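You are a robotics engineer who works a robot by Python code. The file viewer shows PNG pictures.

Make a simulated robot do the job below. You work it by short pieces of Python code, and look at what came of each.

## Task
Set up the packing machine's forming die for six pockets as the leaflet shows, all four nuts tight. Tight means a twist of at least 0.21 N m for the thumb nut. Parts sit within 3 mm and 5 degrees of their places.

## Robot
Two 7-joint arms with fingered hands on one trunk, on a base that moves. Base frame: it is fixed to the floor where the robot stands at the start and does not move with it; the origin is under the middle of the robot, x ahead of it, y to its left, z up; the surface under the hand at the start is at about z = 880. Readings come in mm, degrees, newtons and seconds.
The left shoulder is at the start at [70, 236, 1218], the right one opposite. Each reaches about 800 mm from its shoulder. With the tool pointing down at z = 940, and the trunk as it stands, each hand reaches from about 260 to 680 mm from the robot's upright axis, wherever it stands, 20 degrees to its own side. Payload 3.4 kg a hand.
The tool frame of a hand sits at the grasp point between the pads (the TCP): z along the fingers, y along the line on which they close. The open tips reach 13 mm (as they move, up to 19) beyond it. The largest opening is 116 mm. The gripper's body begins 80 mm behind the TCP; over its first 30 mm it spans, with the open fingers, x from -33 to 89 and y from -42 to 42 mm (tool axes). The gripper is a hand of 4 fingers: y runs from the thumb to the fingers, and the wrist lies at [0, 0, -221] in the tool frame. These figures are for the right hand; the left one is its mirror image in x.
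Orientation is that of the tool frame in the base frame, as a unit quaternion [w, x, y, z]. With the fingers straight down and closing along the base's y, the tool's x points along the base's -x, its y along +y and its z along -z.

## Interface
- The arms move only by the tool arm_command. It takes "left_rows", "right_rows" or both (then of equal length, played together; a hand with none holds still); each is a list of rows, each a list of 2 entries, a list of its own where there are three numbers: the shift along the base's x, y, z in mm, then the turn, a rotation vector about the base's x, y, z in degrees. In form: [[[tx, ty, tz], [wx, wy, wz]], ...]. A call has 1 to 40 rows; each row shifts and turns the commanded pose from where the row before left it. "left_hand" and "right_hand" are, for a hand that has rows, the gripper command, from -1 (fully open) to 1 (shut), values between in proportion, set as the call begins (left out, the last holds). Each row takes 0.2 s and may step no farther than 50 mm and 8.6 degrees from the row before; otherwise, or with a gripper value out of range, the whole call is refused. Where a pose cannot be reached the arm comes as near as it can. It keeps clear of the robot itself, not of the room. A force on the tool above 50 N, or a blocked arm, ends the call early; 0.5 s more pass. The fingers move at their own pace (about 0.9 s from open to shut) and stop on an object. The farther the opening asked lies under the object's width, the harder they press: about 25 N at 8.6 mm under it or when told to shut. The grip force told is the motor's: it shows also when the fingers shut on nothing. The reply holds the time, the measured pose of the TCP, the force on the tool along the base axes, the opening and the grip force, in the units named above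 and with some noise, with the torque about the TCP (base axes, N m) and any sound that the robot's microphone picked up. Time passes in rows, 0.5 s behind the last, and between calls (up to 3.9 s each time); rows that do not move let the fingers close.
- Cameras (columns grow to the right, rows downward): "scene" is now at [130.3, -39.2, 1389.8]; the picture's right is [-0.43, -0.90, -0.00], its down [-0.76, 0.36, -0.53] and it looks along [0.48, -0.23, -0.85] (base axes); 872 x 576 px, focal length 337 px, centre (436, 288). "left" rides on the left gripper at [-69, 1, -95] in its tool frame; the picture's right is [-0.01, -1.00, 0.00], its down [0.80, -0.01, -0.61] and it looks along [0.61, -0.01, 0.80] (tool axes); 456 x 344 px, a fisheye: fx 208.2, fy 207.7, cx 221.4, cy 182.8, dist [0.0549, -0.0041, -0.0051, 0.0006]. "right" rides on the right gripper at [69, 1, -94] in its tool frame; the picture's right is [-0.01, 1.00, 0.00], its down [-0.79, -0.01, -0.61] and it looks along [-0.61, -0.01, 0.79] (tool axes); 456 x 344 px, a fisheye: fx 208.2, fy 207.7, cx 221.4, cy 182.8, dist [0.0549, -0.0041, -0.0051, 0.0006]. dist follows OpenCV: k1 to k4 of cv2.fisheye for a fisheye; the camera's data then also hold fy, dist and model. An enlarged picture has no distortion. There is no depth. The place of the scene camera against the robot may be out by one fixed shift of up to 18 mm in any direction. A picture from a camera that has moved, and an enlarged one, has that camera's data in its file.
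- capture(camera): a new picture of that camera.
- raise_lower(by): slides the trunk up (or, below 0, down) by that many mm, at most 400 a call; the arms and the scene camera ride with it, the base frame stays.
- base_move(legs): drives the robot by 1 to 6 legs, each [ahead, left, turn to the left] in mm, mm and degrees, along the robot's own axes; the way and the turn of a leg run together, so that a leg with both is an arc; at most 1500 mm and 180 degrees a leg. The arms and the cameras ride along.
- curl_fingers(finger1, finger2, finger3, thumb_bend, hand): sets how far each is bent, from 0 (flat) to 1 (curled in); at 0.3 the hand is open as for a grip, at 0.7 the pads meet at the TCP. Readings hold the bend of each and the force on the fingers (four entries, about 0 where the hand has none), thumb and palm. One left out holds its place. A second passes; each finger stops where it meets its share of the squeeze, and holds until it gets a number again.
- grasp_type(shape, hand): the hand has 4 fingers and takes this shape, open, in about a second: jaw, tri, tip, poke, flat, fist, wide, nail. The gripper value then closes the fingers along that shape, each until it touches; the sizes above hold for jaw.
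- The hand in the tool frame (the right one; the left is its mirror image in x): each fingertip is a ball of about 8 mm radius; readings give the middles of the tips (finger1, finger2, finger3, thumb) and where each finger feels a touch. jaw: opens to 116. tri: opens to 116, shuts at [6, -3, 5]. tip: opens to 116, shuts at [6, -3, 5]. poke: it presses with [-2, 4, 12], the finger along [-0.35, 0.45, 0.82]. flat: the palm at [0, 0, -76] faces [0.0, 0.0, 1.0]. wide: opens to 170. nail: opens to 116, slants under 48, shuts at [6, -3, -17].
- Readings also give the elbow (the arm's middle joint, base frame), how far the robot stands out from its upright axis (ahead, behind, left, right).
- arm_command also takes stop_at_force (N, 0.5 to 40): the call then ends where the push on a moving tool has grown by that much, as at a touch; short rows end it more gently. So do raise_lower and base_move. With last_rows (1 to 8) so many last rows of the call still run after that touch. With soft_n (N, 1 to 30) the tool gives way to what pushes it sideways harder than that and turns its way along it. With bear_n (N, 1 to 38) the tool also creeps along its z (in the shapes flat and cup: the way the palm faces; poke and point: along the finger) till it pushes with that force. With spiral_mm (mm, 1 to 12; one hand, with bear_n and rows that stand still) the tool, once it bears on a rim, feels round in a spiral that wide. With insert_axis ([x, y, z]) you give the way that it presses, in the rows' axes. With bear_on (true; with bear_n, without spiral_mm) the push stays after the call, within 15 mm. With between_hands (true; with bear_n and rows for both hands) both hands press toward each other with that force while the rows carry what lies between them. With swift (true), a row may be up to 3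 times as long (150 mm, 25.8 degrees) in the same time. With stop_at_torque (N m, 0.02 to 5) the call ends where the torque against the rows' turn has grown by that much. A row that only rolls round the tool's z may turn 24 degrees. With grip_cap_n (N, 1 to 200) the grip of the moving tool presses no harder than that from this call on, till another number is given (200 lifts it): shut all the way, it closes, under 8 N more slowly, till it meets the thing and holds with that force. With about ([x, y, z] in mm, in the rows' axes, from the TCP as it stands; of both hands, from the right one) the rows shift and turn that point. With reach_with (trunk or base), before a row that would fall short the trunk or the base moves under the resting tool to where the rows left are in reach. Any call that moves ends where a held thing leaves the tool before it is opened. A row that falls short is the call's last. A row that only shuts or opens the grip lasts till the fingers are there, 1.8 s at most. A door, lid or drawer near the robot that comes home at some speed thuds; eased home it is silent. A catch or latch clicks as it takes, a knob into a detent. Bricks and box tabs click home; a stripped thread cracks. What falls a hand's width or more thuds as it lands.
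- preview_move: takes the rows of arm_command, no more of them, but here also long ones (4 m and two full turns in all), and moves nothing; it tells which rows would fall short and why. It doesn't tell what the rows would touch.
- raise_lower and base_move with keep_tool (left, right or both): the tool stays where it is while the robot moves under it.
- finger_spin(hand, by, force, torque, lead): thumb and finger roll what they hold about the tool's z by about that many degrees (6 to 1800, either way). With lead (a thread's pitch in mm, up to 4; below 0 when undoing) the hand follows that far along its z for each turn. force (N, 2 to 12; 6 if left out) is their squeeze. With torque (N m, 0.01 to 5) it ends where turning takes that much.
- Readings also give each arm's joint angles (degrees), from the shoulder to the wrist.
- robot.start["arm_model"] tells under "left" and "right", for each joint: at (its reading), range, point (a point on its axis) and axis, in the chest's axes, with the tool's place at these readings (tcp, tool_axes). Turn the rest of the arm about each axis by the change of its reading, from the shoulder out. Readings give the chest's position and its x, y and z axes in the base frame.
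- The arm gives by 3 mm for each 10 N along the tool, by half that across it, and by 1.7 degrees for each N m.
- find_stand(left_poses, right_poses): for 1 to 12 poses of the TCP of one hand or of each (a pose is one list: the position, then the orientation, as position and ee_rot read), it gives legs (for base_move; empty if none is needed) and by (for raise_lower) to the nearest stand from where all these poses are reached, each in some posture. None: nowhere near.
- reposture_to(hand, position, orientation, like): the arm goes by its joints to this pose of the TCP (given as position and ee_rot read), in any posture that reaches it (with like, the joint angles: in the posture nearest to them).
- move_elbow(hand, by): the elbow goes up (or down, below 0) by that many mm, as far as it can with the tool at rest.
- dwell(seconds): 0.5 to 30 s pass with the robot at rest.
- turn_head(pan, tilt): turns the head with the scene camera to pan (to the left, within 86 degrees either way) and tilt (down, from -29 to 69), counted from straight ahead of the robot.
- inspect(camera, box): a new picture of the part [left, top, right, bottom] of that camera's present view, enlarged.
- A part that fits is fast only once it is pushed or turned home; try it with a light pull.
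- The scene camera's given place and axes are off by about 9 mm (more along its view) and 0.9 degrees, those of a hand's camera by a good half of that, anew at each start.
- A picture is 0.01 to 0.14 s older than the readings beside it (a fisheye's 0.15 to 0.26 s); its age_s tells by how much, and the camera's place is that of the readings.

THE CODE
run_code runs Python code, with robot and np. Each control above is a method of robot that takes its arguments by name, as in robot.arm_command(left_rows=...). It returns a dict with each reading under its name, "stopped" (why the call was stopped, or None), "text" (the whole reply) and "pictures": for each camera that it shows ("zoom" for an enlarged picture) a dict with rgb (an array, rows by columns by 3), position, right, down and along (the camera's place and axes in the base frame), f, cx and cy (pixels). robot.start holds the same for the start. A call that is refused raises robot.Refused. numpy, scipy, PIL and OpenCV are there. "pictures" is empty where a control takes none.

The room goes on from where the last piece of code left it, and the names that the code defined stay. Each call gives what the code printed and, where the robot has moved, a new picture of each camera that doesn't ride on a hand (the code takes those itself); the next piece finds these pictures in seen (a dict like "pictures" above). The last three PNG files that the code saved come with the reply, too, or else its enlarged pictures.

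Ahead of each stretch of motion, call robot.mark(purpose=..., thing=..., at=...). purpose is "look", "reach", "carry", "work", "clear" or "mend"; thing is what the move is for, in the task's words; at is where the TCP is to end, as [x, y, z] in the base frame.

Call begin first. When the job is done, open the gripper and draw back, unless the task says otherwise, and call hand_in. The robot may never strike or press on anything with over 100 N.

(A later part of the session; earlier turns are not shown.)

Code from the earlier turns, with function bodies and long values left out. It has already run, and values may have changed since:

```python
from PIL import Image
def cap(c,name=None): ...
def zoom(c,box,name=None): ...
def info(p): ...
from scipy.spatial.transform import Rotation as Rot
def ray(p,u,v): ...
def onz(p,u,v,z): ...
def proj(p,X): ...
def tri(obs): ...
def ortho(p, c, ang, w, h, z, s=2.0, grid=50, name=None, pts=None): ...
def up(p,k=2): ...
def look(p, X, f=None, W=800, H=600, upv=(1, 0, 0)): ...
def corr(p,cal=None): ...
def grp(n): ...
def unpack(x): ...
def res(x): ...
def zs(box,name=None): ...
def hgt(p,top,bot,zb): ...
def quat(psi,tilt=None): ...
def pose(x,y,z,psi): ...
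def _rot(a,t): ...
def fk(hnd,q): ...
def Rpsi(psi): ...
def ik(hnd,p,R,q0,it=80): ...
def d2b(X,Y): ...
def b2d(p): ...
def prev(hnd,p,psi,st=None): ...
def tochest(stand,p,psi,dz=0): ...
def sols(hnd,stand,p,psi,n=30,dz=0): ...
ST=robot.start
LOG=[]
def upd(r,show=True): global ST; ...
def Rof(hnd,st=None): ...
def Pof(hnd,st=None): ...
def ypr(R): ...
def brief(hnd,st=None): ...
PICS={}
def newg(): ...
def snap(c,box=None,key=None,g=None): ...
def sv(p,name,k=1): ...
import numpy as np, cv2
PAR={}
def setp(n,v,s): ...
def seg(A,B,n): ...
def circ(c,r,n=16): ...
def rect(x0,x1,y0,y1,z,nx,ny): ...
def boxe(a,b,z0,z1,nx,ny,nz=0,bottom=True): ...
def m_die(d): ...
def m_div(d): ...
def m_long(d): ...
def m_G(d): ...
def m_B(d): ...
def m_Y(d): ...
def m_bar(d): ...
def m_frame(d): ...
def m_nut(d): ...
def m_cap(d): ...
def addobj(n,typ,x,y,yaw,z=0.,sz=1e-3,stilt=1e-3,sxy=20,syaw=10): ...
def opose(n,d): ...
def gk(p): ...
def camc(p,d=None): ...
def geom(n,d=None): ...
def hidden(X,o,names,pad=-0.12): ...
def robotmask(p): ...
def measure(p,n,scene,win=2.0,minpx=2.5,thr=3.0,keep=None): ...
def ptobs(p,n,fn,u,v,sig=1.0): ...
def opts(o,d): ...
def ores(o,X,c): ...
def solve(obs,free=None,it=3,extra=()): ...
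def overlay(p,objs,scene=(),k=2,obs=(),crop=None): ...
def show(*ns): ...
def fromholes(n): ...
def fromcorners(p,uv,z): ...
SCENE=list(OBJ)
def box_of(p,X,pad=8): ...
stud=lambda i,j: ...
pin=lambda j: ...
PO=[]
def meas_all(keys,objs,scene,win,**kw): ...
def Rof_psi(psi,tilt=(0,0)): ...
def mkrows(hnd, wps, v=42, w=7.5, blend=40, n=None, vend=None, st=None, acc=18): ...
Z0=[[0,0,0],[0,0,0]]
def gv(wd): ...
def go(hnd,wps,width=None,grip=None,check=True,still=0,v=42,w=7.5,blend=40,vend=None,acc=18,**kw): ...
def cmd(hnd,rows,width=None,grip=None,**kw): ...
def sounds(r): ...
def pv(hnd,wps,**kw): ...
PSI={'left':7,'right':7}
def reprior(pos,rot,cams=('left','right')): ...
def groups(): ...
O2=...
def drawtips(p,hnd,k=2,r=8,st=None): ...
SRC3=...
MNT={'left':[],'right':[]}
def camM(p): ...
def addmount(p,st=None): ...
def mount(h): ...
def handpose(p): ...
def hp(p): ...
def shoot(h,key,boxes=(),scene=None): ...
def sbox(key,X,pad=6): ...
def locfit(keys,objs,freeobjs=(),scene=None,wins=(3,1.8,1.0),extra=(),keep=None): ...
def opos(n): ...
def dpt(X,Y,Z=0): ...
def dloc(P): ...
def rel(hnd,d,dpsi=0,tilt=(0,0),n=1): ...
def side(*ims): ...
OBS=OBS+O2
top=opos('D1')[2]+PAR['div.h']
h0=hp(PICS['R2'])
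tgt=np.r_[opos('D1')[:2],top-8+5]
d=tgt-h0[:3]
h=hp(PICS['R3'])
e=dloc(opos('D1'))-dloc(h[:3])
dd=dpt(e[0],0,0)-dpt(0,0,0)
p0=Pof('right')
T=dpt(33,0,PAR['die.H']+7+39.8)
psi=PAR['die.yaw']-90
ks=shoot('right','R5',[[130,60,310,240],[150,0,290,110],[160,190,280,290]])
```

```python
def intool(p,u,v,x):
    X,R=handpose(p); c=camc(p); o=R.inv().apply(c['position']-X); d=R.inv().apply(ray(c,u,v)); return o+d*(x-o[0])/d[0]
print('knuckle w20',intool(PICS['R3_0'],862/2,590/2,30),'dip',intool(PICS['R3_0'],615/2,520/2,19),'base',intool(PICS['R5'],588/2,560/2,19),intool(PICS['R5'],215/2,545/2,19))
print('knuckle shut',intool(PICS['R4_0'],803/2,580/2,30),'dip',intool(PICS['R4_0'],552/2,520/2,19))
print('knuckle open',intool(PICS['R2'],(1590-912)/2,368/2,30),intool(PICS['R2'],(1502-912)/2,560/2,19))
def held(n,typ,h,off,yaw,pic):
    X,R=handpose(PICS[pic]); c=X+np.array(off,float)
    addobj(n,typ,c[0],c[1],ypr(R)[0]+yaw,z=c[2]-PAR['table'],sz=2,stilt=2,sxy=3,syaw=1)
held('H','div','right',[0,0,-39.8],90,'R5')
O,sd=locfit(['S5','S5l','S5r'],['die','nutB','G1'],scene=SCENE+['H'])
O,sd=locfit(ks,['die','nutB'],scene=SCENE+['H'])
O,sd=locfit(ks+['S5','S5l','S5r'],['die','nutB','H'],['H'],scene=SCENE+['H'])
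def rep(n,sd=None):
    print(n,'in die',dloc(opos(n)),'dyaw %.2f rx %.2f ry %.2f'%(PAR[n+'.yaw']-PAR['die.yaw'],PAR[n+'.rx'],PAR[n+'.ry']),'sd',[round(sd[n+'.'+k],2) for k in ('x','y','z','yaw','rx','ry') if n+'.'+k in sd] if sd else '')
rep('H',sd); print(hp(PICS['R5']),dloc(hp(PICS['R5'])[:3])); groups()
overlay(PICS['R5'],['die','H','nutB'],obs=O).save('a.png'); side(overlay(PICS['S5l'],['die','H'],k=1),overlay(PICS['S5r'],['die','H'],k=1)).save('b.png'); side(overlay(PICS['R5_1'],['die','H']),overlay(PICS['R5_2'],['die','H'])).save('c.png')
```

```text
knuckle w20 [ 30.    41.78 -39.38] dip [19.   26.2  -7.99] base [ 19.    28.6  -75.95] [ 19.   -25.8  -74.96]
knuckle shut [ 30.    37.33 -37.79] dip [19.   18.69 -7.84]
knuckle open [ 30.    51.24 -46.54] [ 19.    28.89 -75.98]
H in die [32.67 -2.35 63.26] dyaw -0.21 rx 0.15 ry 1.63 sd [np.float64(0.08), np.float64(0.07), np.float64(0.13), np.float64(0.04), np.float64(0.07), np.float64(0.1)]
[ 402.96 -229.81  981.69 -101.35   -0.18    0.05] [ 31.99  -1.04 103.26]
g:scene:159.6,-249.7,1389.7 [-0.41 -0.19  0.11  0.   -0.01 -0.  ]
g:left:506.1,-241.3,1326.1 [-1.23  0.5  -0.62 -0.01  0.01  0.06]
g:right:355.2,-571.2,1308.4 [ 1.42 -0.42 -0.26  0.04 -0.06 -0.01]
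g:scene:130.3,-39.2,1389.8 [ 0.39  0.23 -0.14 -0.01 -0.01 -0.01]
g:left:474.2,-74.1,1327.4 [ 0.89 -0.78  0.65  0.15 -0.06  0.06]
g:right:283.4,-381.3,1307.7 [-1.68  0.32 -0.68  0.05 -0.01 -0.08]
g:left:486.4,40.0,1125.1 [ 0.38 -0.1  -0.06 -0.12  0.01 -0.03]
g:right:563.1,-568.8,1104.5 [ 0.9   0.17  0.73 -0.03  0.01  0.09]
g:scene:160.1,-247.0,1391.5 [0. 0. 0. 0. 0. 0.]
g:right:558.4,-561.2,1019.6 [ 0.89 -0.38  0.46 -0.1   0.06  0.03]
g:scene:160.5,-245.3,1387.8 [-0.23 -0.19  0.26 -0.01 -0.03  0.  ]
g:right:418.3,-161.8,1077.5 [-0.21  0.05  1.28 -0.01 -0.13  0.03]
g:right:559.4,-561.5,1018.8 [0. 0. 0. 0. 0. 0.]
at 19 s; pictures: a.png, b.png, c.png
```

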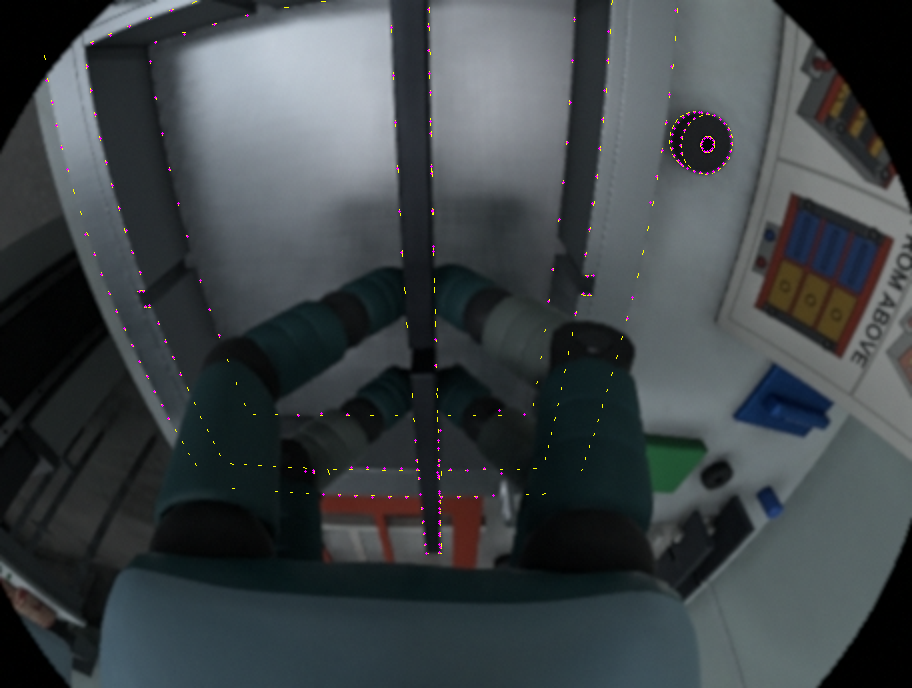

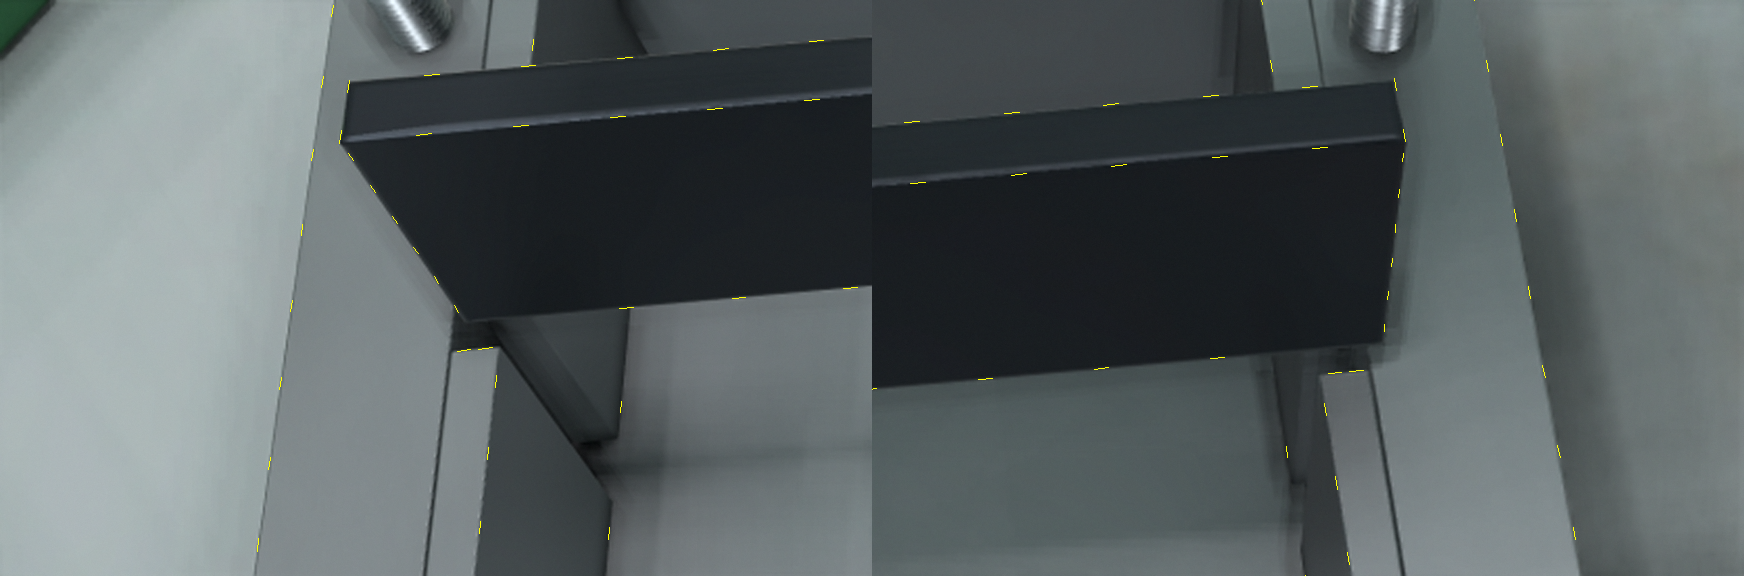

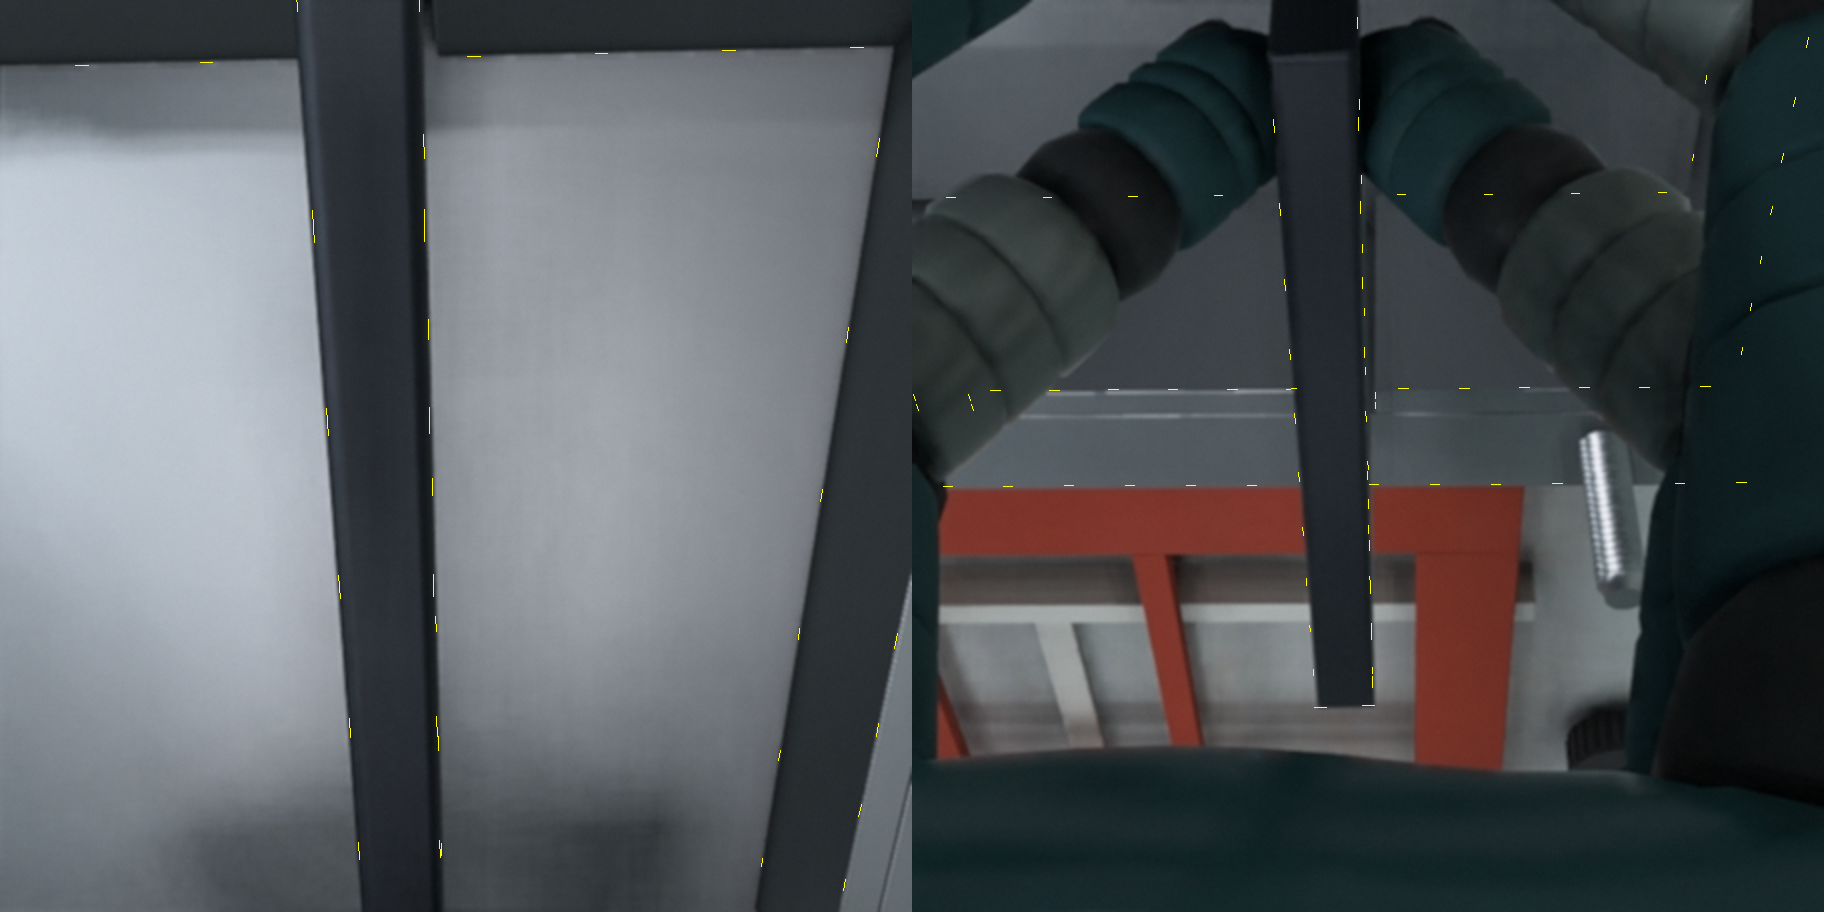

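```python
SRC4=r'''
def fingerchain(t):
    # base, knuckle and tip of one finger in the tool frame (jaw-like shapes)
    t=np.array(t,float); s=np.sign(t[1]) or 1; b=np.array([19*np.sign(t[0]),s*27.5,-78.]); L1,L2=41.5,50.5
    d=t-b; D=min(np.linalg.norm(d),L1+L2-.01); u=d/np.linalg.norm(d); a=(L1**2-L2**2+D*D)/(2*D); hh=np.sqrt(max(L1**2-a*a,0))
    n=np.array([0,s,0.])-u*u[1]*s; n/=np.linalg.norm(n); return b,b+a*u+hh*n,t
def handballs(X,R,tips,hnd):
    B=[]
    for t in tips:
        b,k,t=fingerchain(t)
        for f in np.linspace(0,1,8): B.append((b+(k-b)*f,13.5))
        for f in np.linspace(0,1,12): B.append((k+(t-k)*f,13-4*f))
    for x in (-15,15):
        for y in (-22,0,22):
            for z in (-95,-115): B.append((np.array([x,y,z]),22))
    return [(X+R.apply(c),r) for c,r in B]
def addhandmask(p,X,R,tips,hnd,arm=False):
    c=camc(p); H,W=p['rgb'].shape[:2]; m=np.zeros((H,W),np.uint8); an=np.linspace(0,2*np.pi,16,endpoint=False)[:,None]
    balls=handballs(X,R,tips,hnd)
    if p['cam']!=hnd:
        sx=1 if hnd=='right' else -1
        balls+=[(X+R.apply([0,0,z]),45) for z in range(-110,-260,-20)]+[(X+R.apply([sx*x,0,-108]),22) for x in (40,55,75)]
    for Q,r in balls:
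        a=Q-c['position']; D=np.linalg.norm(a); a/=D
        if D<r*1.3 or a@c['along']<0.3: continue
        e1=np.cross(a,[.3,.2,1]); e1/=np.linalg.norm(e1); e2=np.cross(a,e1); ring=Q+r/np.sqrt(1-(r/D)**2)*(np.cos(an)*e1+np.sin(an)*e2)
        if ((ring-c['position'])@c['along']).min()<1 and p.get('model')!='fisheye': continue
        cv2.fillConvexPoly(m,np.clip(proj(c,ring),-5000,5000).astype(np.int32),1)
    p['_m']=robotmask(p)|(m>0)
def maskhand(keys,hnd,pic):
    X,R=handpose(PICS[pic])
    for k in keys: addhandmask(PICS[k],X,R,ST[hnd+'_fingertips'],hnd)
def held(n,typ,h,off,yaw,pic,sz=.6,stilt=.15,sxy=3,syaw=1,tl=(0,0)):
    X,R=handpose(PICS[pic]); c=X+np.array(off,float); ps,t=ypr(R)
    addobj(n,typ,c[0],c[1],ps+yaw,z=c[2]-PAR['table'],sz=sz,stilt=stilt,sxy=sxy,syaw=syaw); setp(n+'.rx',t[0]+tl[0],stilt); setp(n+'.ry',t[1]+tl[1],stilt)
'''
exec(SRC4); open('masklib.py','w').write(SRC4)
KS=ks+['S5','S5l','S5r']; maskhand(KS,'right','R5')
held('H','div','right',[0,0,-39.8],90,'R5',stilt=.05)
O,sd=locfit(['S5','S5l','S5r'],['die','nutB','H'],['H'],scene=SCENE+['H']); rep('H',sd)
O,sd=locfit(KS,['die','nutB','H'],['H'],scene=SCENE+['H'],wins=(.8,.5)); rep('H',sd); print(dloc(hp(PICS['R5'])[:3]),hp(PICS['R5']))
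m=PICS['R5']['rgb'].copy(); m[PICS['R5']['_m']]//=2; Image.fromarray(m).resize((912,688)).save('a.png')
side(overlay(PICS['S5l'],['die','H'],k=1),overlay(PICS['S5r'],['die','H'],k=1)).save('b.png'); side(overlay(PICS['R5_1'],['die','H'],obs=O),overlay(PICS['R5_2'],['die','H'],obs=O)).save('c.png')
```

```text
H in die [33.3  -2.39 63.6 ] dyaw -0.24 rx -0.16 ry 0.11 sd [np.float64(0.15), np.float64(0.07), np.float64(0.22), np.float64(0.05), np.float64(0.05), np.float64(0.05)]
H in die [33.63 -2.35 63.22] dyaw -0.20 rx -0.14 ry 0.11 sd [np.float64(0.09), np.float64(0.07), np.float64(0.14), np.float64(0.04), np.float64(0.04), np.float64(0.05)]
[ 31.87  -1.11 103.27] [ 402.83 -229.86  981.7  -101.32   -0.15   -0.03]
at 19 s; pictures: a.png, b.png, c.png
```

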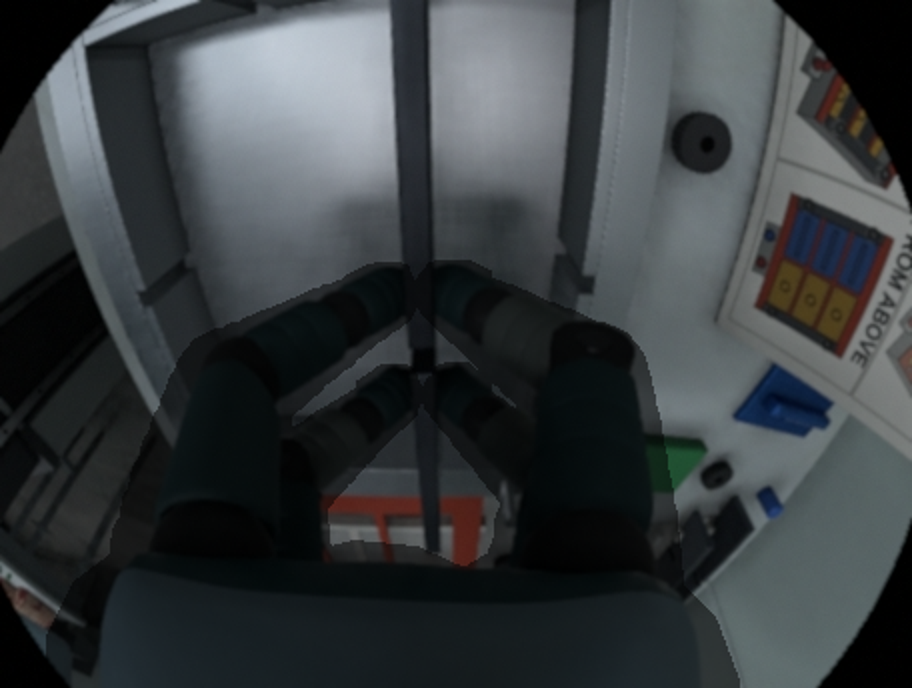

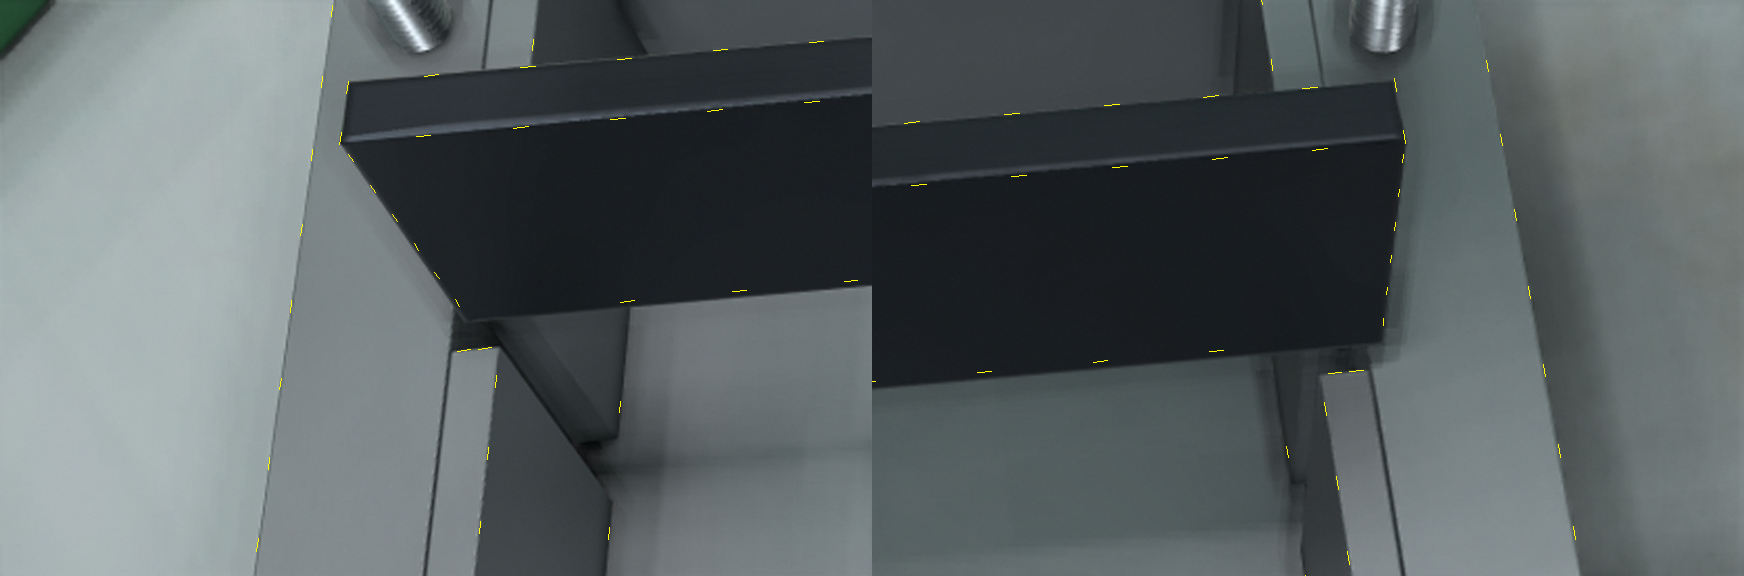

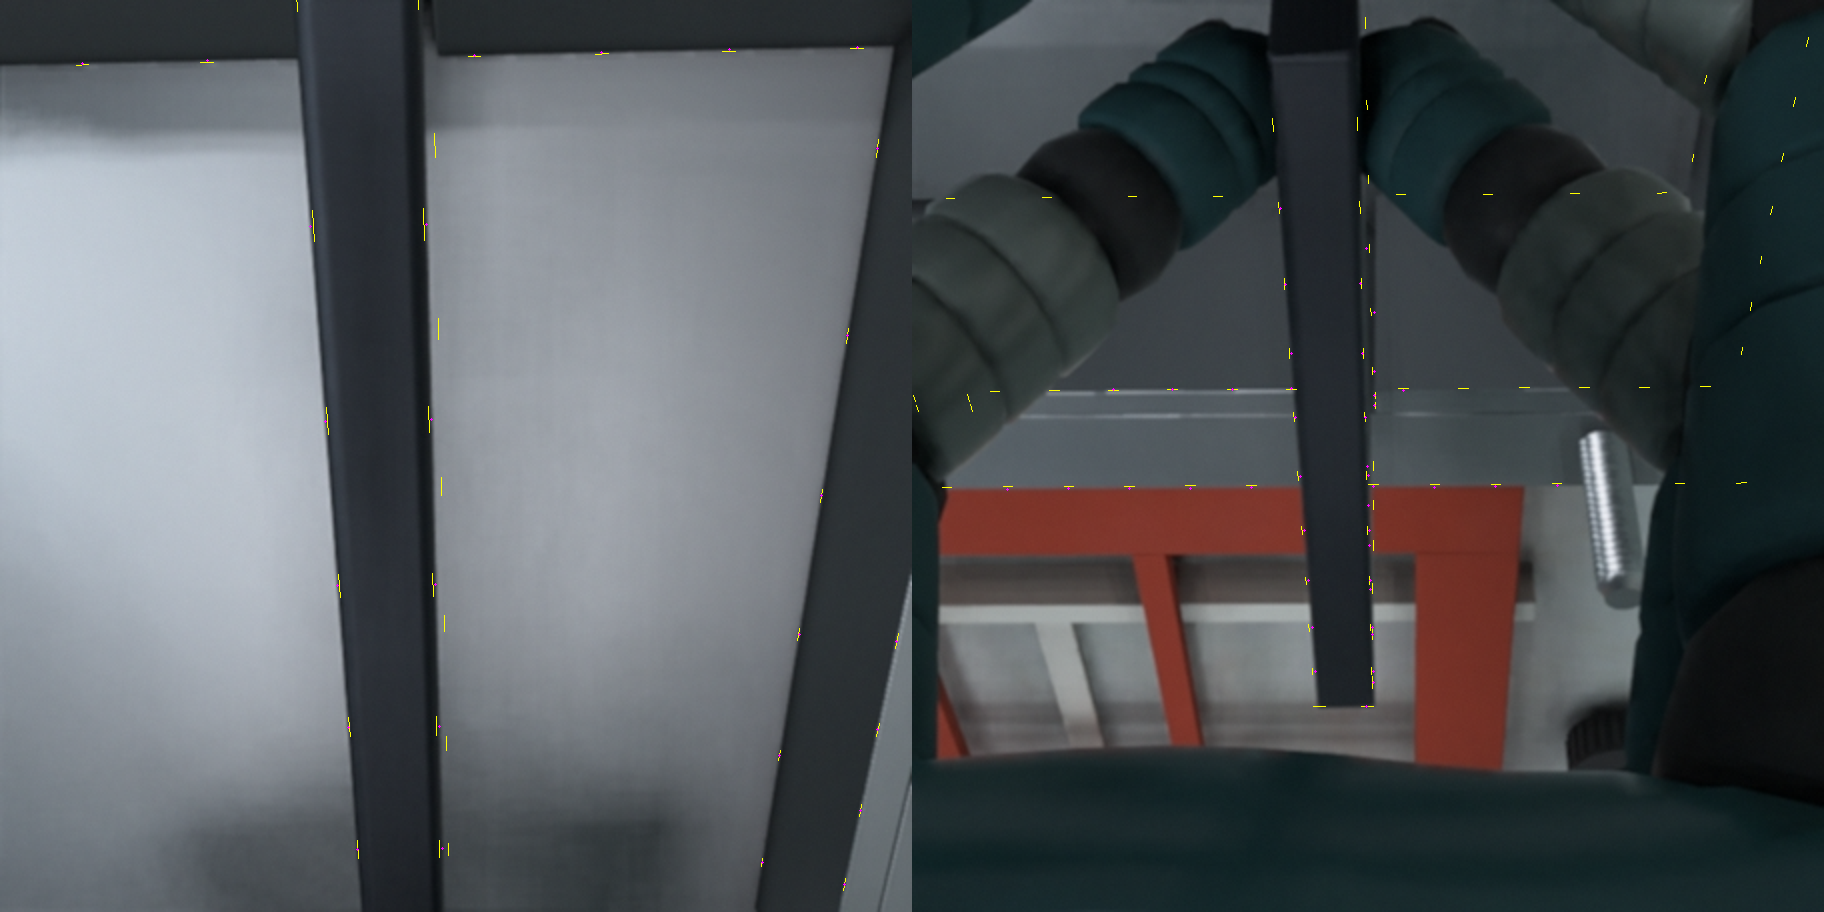

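```python
held('H','div','right',[0,0,-39.8],90,'R5',stilt=2,sz=1)
O,sd=locfit(KS,['die','nutB','H'],['H'],scene=SCENE+['H'],wins=(3,1.5,.8)); rep('H',sd)
def corr_rows(hnd,n,pic,X,Y,Zb,dyaw=0,nrow=2,level=True):
    # rows that bring the held thing n to the die-frame place (X,Y,Zb), level and square
    Ro,to=opose(n,PAR.get); Xh,Rh=handpose(PICS[pic]); e=PAR['die.yaw']+dyaw-PAR[n+'.yaw']; e=(e+90)%180-90
    Rw=Rot.from_euler('z',PAR[n+'.yaw']+e,degrees=True)*Rot.from_matrix(Ro).inv() if level else Rot.from_euler('z',e,degrees=True)
    d=dpt(X,Y,Zb)+Rw.apply(Xh-to)-Xh; w=np.degrees(Rw.as_rotvec()); print('corr',d,w)
    return [[(d/nrow).tolist(),(w/nrow).tolist()]]*nrow
cmd('right',corr_rows('right','H','R5',33,0,PAR['die.H']+2))
def look_div(tag,X):
    ks=shoot('right','R'+tag,[[150,0,290,110],[160,190,280,290]])
    ks+=[sbox('S'+tag,[dpt(X,135,57),dpt(X,-135,57),dpt(X,135,110),dpt(X,-135,110),dpt(X-33,0,57)]),sbox('S'+tag+'l',[dpt(X-23,135,57),dpt(X+27,90,57),dpt(X,135,110),dpt(X,90,110)]),sbox('S'+tag+'r',[dpt(X-23,-135,57),dpt(X+27,-90,57),dpt(X,-135,110),dpt(X,-90,110)])]
    locfit(ks,['die','nutB'],scene=SCENE,wins=(2.5,)); maskhand(ks,'right','R'+tag)
    held('H','div','right',dpt(1,-1,-39.9)-dpt(0,0,0),90,'R'+tag,stilt=2,sz=1)
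    O,sd=locfit(ks,['die','nutB','H'],['H'],scene=SCENE+['H'],wins=(3,1.5,.8)); rep('H',sd); print('hand',dloc(hp(PICS['R'+tag])[:3]),hp(PICS['R'+tag])[3:])
    side(overlay(PICS['S'+tag+'l'],['die','H'],k=1),overlay(PICS['S'+tag+'r'],['die','H'],k=1)).save('b.png'); return ks,O
ks,O=look_div('6',33)
```

```text
H in die [32.68 -2.35 63.2 ] dyaw -0.18 rx 0.21 ry 1.64 sd [np.float64(0.08), np.float64(0.07), np.float64(0.14), np.float64(0.04), np.float64(0.07), np.float64(0.1)]
corr [-0.38  2.38 -3.99] [-0.21 -1.64  0.18]
right t=20.0 stop=None p=[ 403.  -228.1  978.4] psi=-101.4 tilt=[-0.34 -1.76] F=[-0.1, -0.7, -2.9] T=[0.0, -0.01, 0.0] w=4.2 g=24.9
   q=[79.5, 29.9, -83.1, 117.4, 80.8, -96.1, 104.9] elbow=[385.6, -531.1, 1172.2] ff=[23.4, 22.8, 22.9, 0.0, 23.2, 0.0]
   >> right joints allow a turn about the tool's z of: [70.0, -270.0]
H in die [33.14  0.07 59.18] dyaw -0.12 rx -0.10 ry -0.05 sd [np.float64(0.09), np.float64(0.07), np.float64(0.14), np.float64(0.04), np.float64(0.08), np.float64(0.11)]
hand [31.35  0.36 99.69] [-101.38   -0.1    -1.52]
at 20 s; pictures: scene, b.png
```

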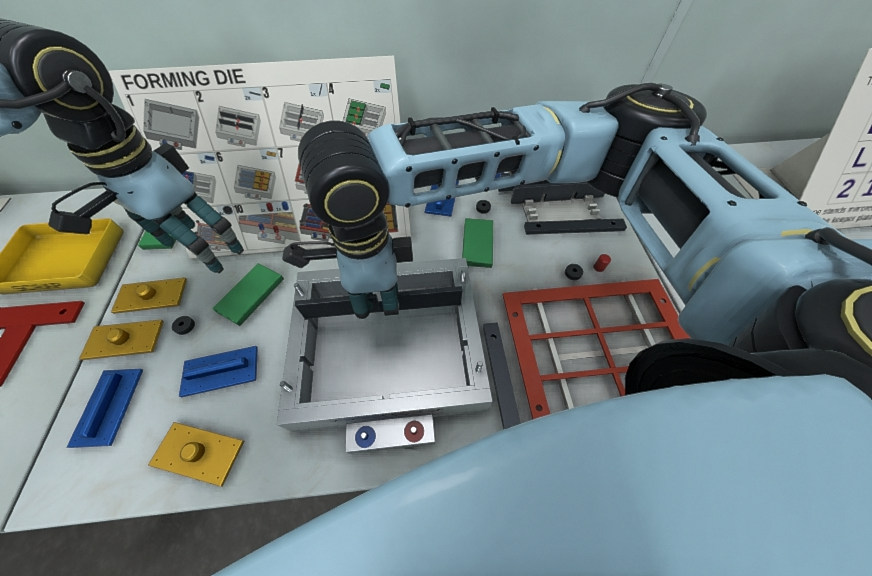

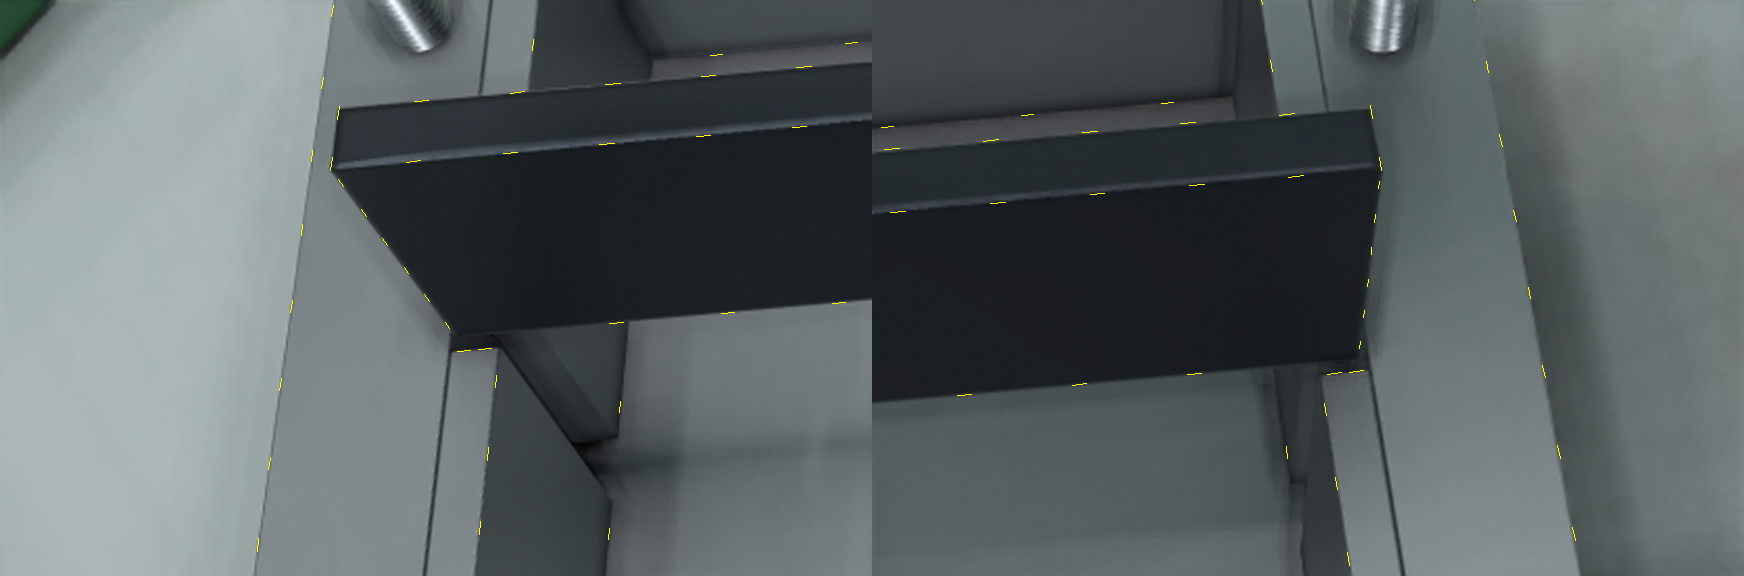

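```python
rows=[[[-.1,0,-2],[0,0,.1]],[[0,0,-3],[0,0,0]],[[0,0,-4],[0,0,0]]]+[[[0,0,-5],[0,0,0]]]*7+[[[0,0,-2],[0,0,0]]]*3
z0=Pof('right')[2]; r=cmd('right',rows,stop_at_force=6); print(Pof('right')[2]-z0)
ks=shoot('right','R7'); ks+=[sbox('S7',[dpt(33,135,57),dpt(33,-135,57),dpt(33,135,110),dpt(33,-135,110),dpt(0,0,57)])]
locfit(ks,['die','nutB'],wins=(2.5,1.2)); print('hand',dloc(hp(PICS['R7'])[:3])); sv(PICS['S7'],'a.png')
```

```text
right t=23.2 stop=stopped in row 13 (right hand): the force on the tool changed by as much as was asked; the commanded pose now lies on the row's line, as far along as the tool got p=[ 403.  -227.6  934.6] psi=-100.9 tilt=[-0.49 -1.74] F=[-0.2, 0.2, 0.2] T=[-0.02, 0.01, -0.04] w=4.5 g=24.9
   q=[75.2, 30.1, -86.9, 116.2, 74.7, -92.2, 103.6] elbow=[378.7, -530.6, 1154.7] ff=[24.4, 23.5, 24.4, 0.1, 22.7, 0.0]
   >> right joints allow a turn about the tool's z of: [70.0, -270.0]
   >> stopped in row 13 (right hand): the force on the tool changed by as much as was asked; the commanded pose now lies on the row's line, as far along as the tool got
-43.799999999999955
hand [31.01  0.27 54.77]
at 23 s; pictures: scene, a.png
```

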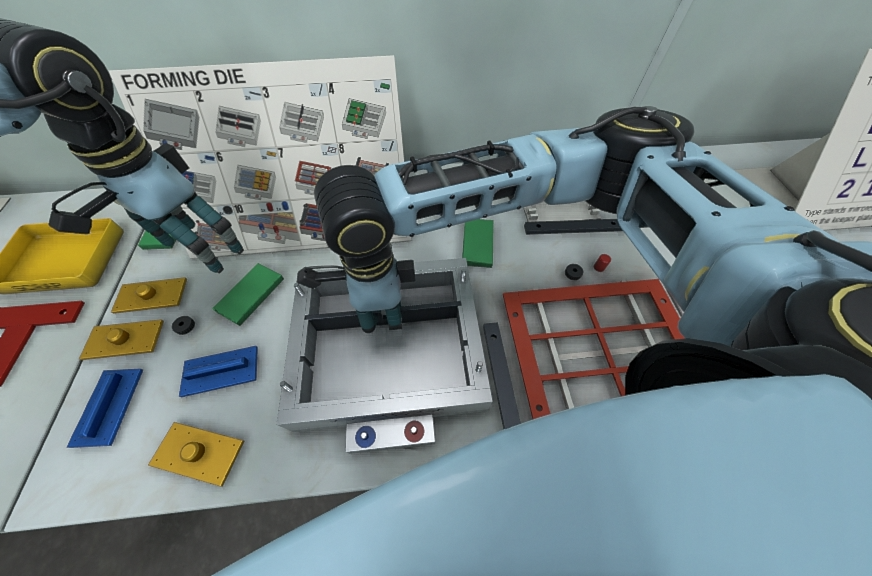

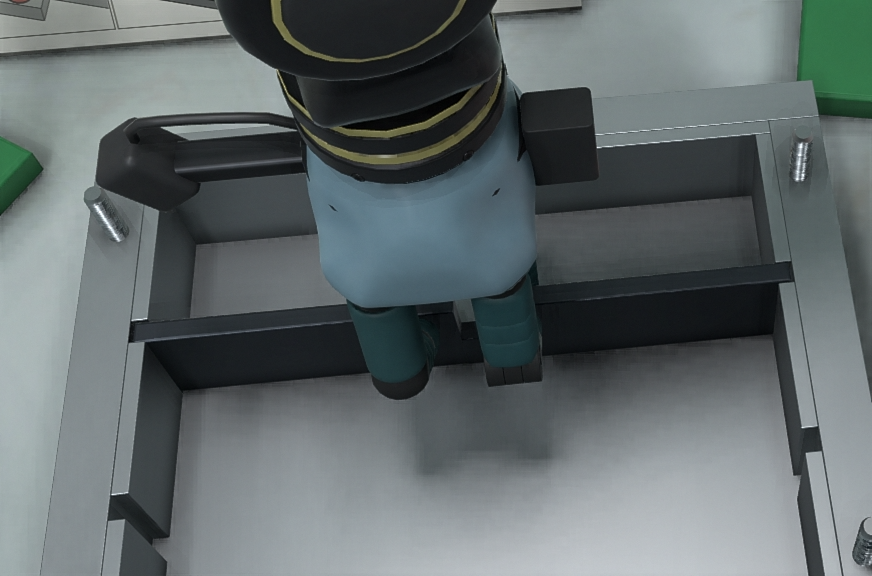

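```python
def est(hnd,pic):
    X,R=handpose(PICS[pic]); q=R.as_quat(); return {hnd+'_position':X,hnd+'_ee_rot':[q[3],*q[:3]]}
def go(hnd,wps,pic=None,width=None,grip=None,check=True,pre=0,still=0,v=42,w=7.5,blend=40,vend=None,acc=18,tail=(),**kw):
    rows=[Z0]*pre+mkrows(hnd,wps,v,w,blend,vend=vend,acc=acc,st=est(hnd,pic) if pic else None)+list(tail)+[Z0]*still
    if check:
        t=robot.preview_move(**{hnd+'_rows':rows})['text']
        if 'every row is in reach' not in t: print('NOT RUN:',t[:500]); raise RuntimeError('preview')
    if width is not None: kw[hnd+'_hand']=gv(width)
    if grip is not None: kw[hnd+'_hand']=grip
    r=upd(robot.arm_command(**{hnd+'_rows':rows},**kw)); PSI[hnd]=wps[-1][3]; brief(hnd); sounds(r); return r
def sounds(r):
    for l in r['text'].split('\n'):
        if not any(l.startswith(s) for s in ('clock','left_','right_','left joints allow','right joints allow','stopped in','trunk travel','robot x','stands out','chest ','head pan')): print('   >>',l)
h=hp(PICS['R7']); psi=PAR['D2.yaw']-90; T=opos('D2'); top=T[2]+PAR['div.h']
robot.mark(purpose='clear',thing='first cross divider',at=[h[0],h[1],960])
cmd('right',[Z0],width=20)
robot.mark(purpose='reach',thing='second cross divider',at=[T[0],T[1],top-4])
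go('right',[(h[0],h[1],995,psi),(T[0],T[1],985,psi),(T[0],T[1],top+20,psi)],pic='R7',blend=[30,25],vend=8)
ks=shoot('right','R8',[[130,40,310,220]]); maskhand(ks,'right','R8')
locfit(ks,['D2','D3','barB','nutR','capB','nutBR']); print(hp(PICS['R8']),dloc(hp(PICS['R8'])[:3])-dloc(T))
overlay(PICS['R8'],SCENE).save('a.png')
def placed(n,typ,X,Y,Z,dyaw=0,sz=1.5,stilt=1):
    c=dpt(X,Y,Z); addobj(n,typ,c[0],c[1],PAR['die.yaw']+dyaw,z=Z,sz=sz,stilt=stilt,sxy=1.5,syaw=1)
    if n not in SCENE: SCENE.append(n)
def diebox(key): return sbox(key,[dpt(i*119,j*140,57) for i in(-1,1) for j in(-1,1)])
placed('d1','div',33,0,13); diebox('S8'); O,sd=locfit(['S8'],['die','d1'],['d1']); rep('d1',sd); overlay(PICS['S8'],['die','d1'],k=2).save('b.png')
```

```text
right t=24.4 stop=None p=[ 402.8 -227.1  934.4] psi=-100.7 tilt=[-0.42 -1.83] F=[-0.1, -0.3, -0.3] T=[-0.02, 0.03, -0.02] w=19.4 g=0.0
   q=[75.2, 29.9, -87.0, 116.0, 74.7, -92.2, 103.5] elbow=[379.2, -530.9, 1155.3] ff=[0.0, 0.0, 0.0, 0.0, 0.0, 0.0]
right t=28.2 stop=None p=[ 624.4 -645.1  945.6] psi=-101.4 tilt=[ 0.23 -0.1 ] F=[-0.5, 0.4, -0.3] T=[0.0, 0.01, 0.0] w=19.2 g=0.1
   q=[73.4, 57.5, -72.1, 56.5, 80.7, -87.9, 16.3] elbow=[315.9, -644.7, 1182.3] ff=[0.0, 0.0, 0.0, 0.1, 0.1, 0.0]
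[ 624.75 -645.59  944.9  -101.38    0.25   -0.02] [ 1.3  -0.16 60.6 ]
d1 in die [33.8   0.   13.36] dyaw 0.14 rx -0.01 ry 0.23 sd [np.float64(0.72), np.float64(1.48), np.float64(1.32), np.float64(0.46), np.float64(0.83), np.float64(0.33)]
at 28 s; pictures: scene, a.png, b.png
```

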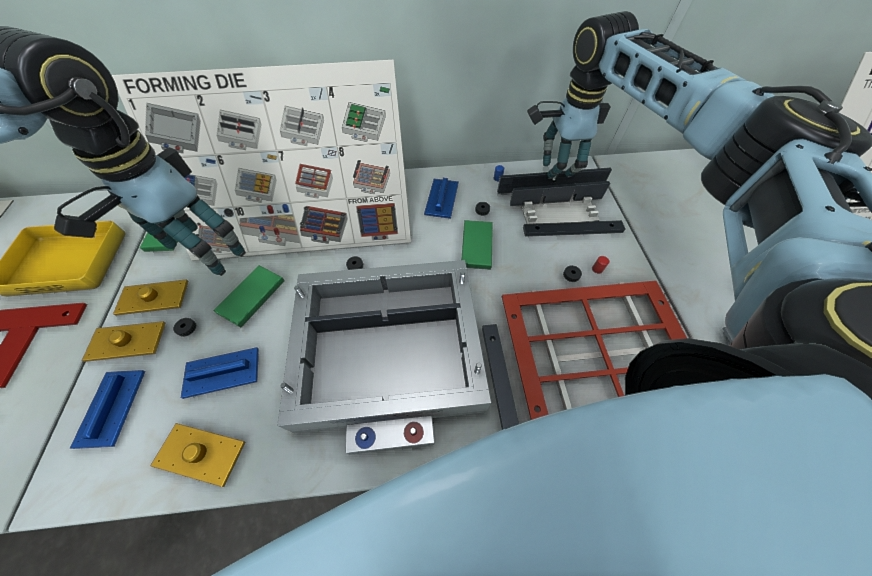

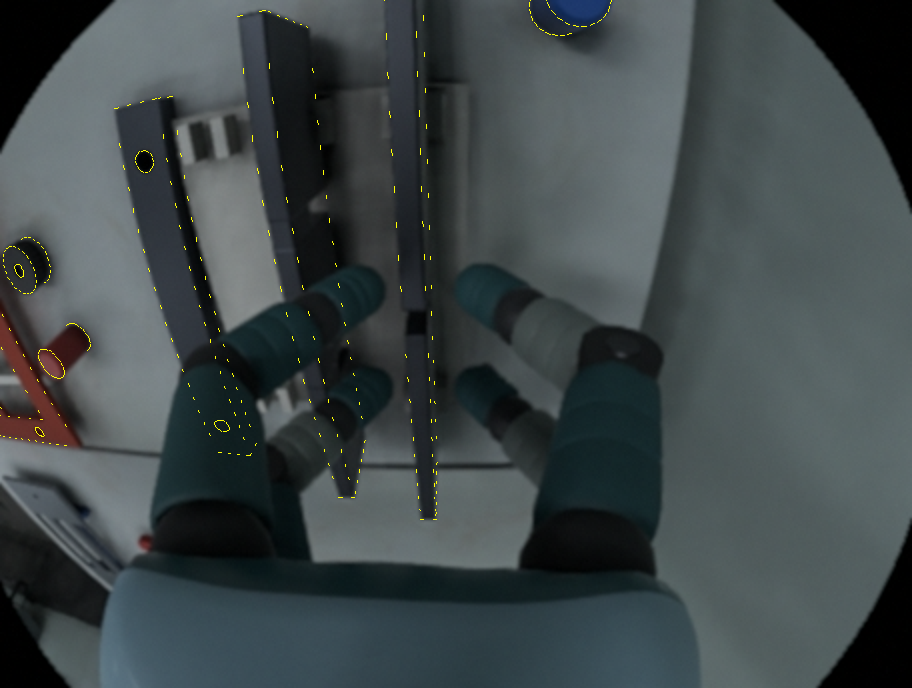

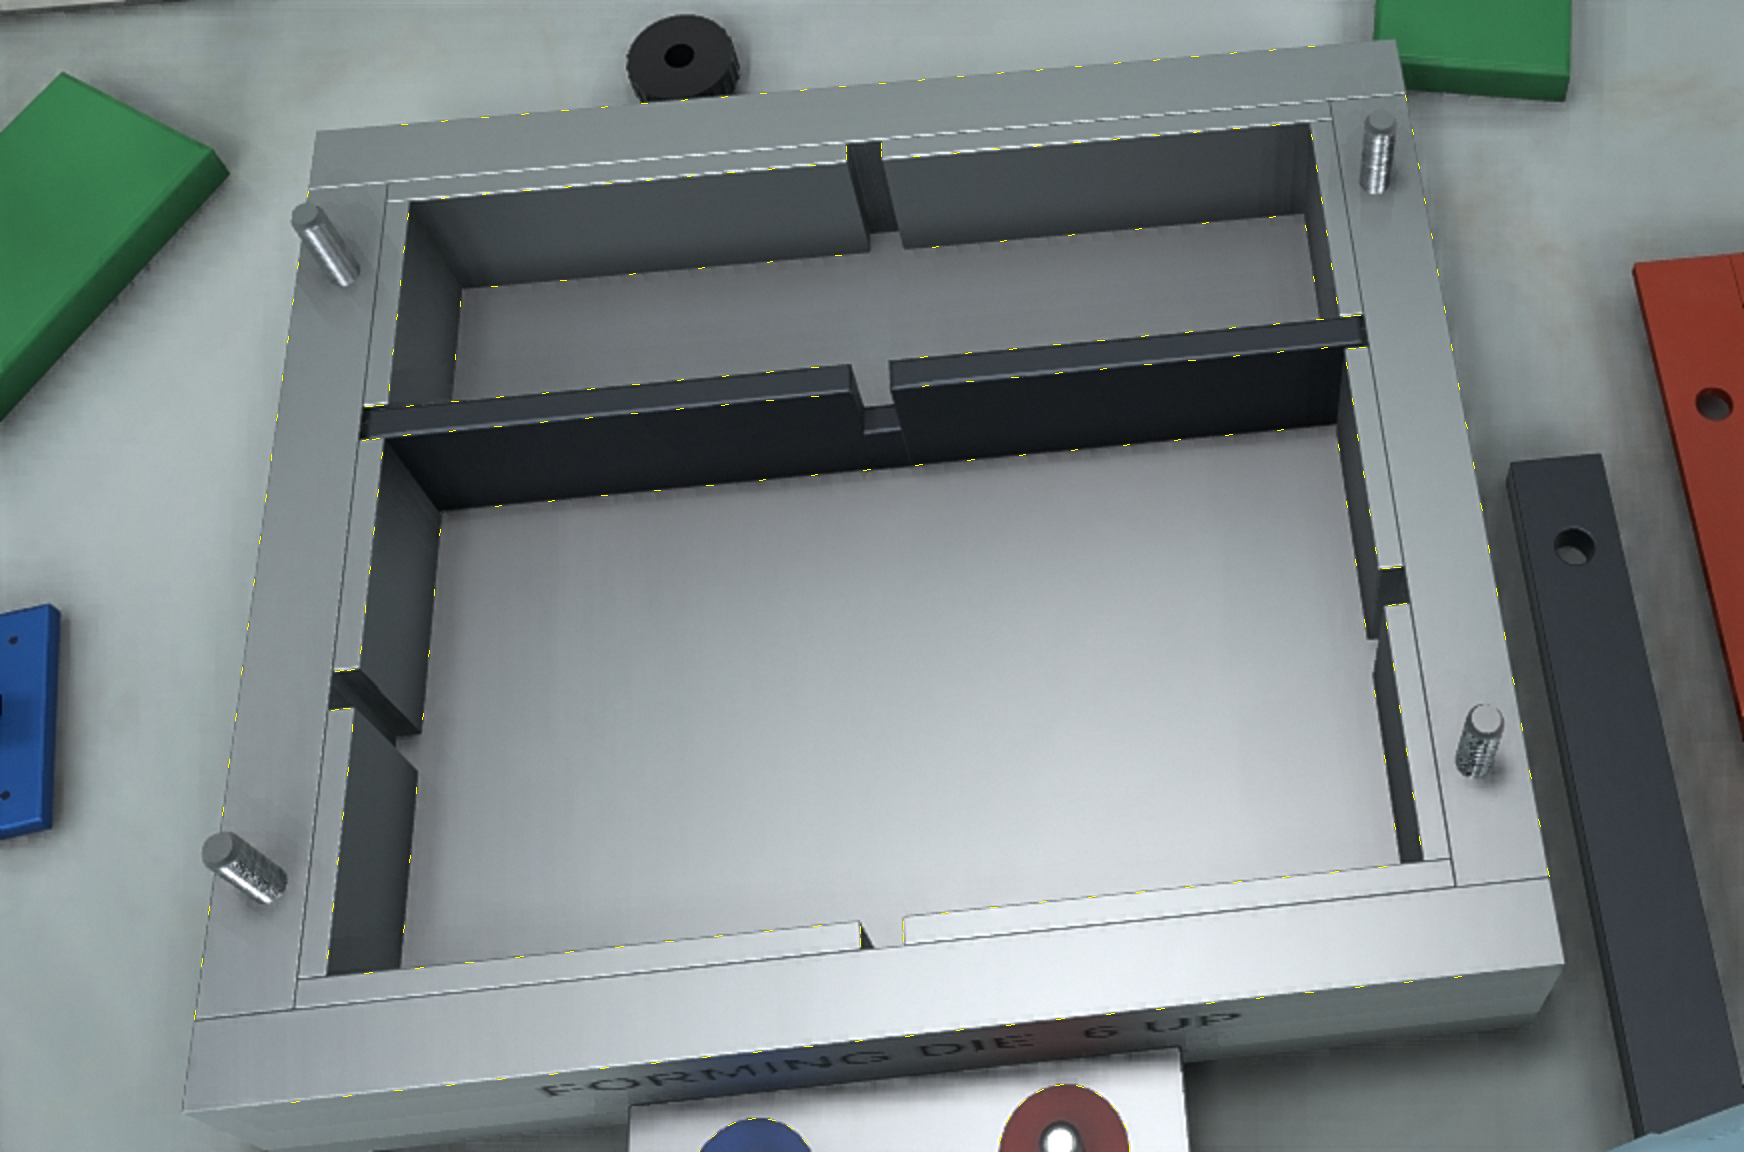

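```python
FOFF={'right':np.array([0,1.5,0.]),'left':np.zeros(3)}
def gpos(hnd,P,psi): return np.array(P,float)-Rof_psi(psi).apply(FOFF[hnd])
G=gpos('right',T+[0,0,38.5],psi)
go('right',[(*G,psi)],pic='R8',v=9,acc=7,vend=5)
cmd('right',[Z0],grip=1)
ks=shoot('right','R9'); maskhand(ks,'right','R9'); locfit(ks,['D3','barB','nutR','capB','capR']); h=hp(PICS['R9']); print(h,dloc(h[:3])-dloc(T))
assert ST['right_width']>2 and min(np.array(ST['right_finger forces'])[[0,1,2,4]])>10
SCENE.remove('D2'); off=h[:3]-T; psi=PAR['die.yaw']-90; T2=dpt(-33,0,PAR['die.H']+5)+off
robot.mark(purpose='carry',thing='second cross divider',at=dpt(-33,0,52).tolist())
go('right',[(h[0],h[1],1018,psi),(T2[0],T2[1],1018,psi),(*T2,psi)],pic='R9',blend=[40,22],vend=8)
ks,O=look_div('10',-33)
```

```text
right t=29.7 stop=None p=[ 622.1 -645.6  923.7] psi=-101.4 tilt=[0. 0.] F=[0.0, -0.3, 0.3] T=[-0.02, -0.01, 0.0] w=19.2 g=0.0
   q=[70.8, 57.2, -72.2, 56.4, 80.5, -85.4, 16.6] elbow=[314.0, -646.5, 1173.2] ff=[0.0, 0.1, 0.0, 0.0, 0.0, 0.1]
right t=31.8 stop=None p=[ 622.8 -645.   921.8] psi=-101.2 tilt=[-0.15  0.18] F=[0.4, -0.5, -1.4] T=[-0.01, -0.02, 0.07] w=1.8 g=24.8
   q=[70.8, 57.3, -72.2, 57.0, 80.4, -85.5, 16.9] elbow=[314.0, -646.5, 1173.2] ff=[23.2, 23.3, 21.2, 0.0, 25.6, 0.0]
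[ 621.73 -644.08  921.82 -101.32   -0.17    0.15] [-1.96  0.71 37.53]
Traceback (most recent call last):
  File "code32", line 8, in <module>
    assert ST['right_width']>2 and min(np.array(ST['right_finger forces'])[[0,1,2,4]])>10
           ^^^^^^^^^^^^^^^^^^^^^^^^^^^^^^^^^^^^^^^^^^^^^^^^^^^^^^^^^^^^^^^^^^^^^^^^^^^^^^
AssertionError
at 32 s; pictures: scene
```

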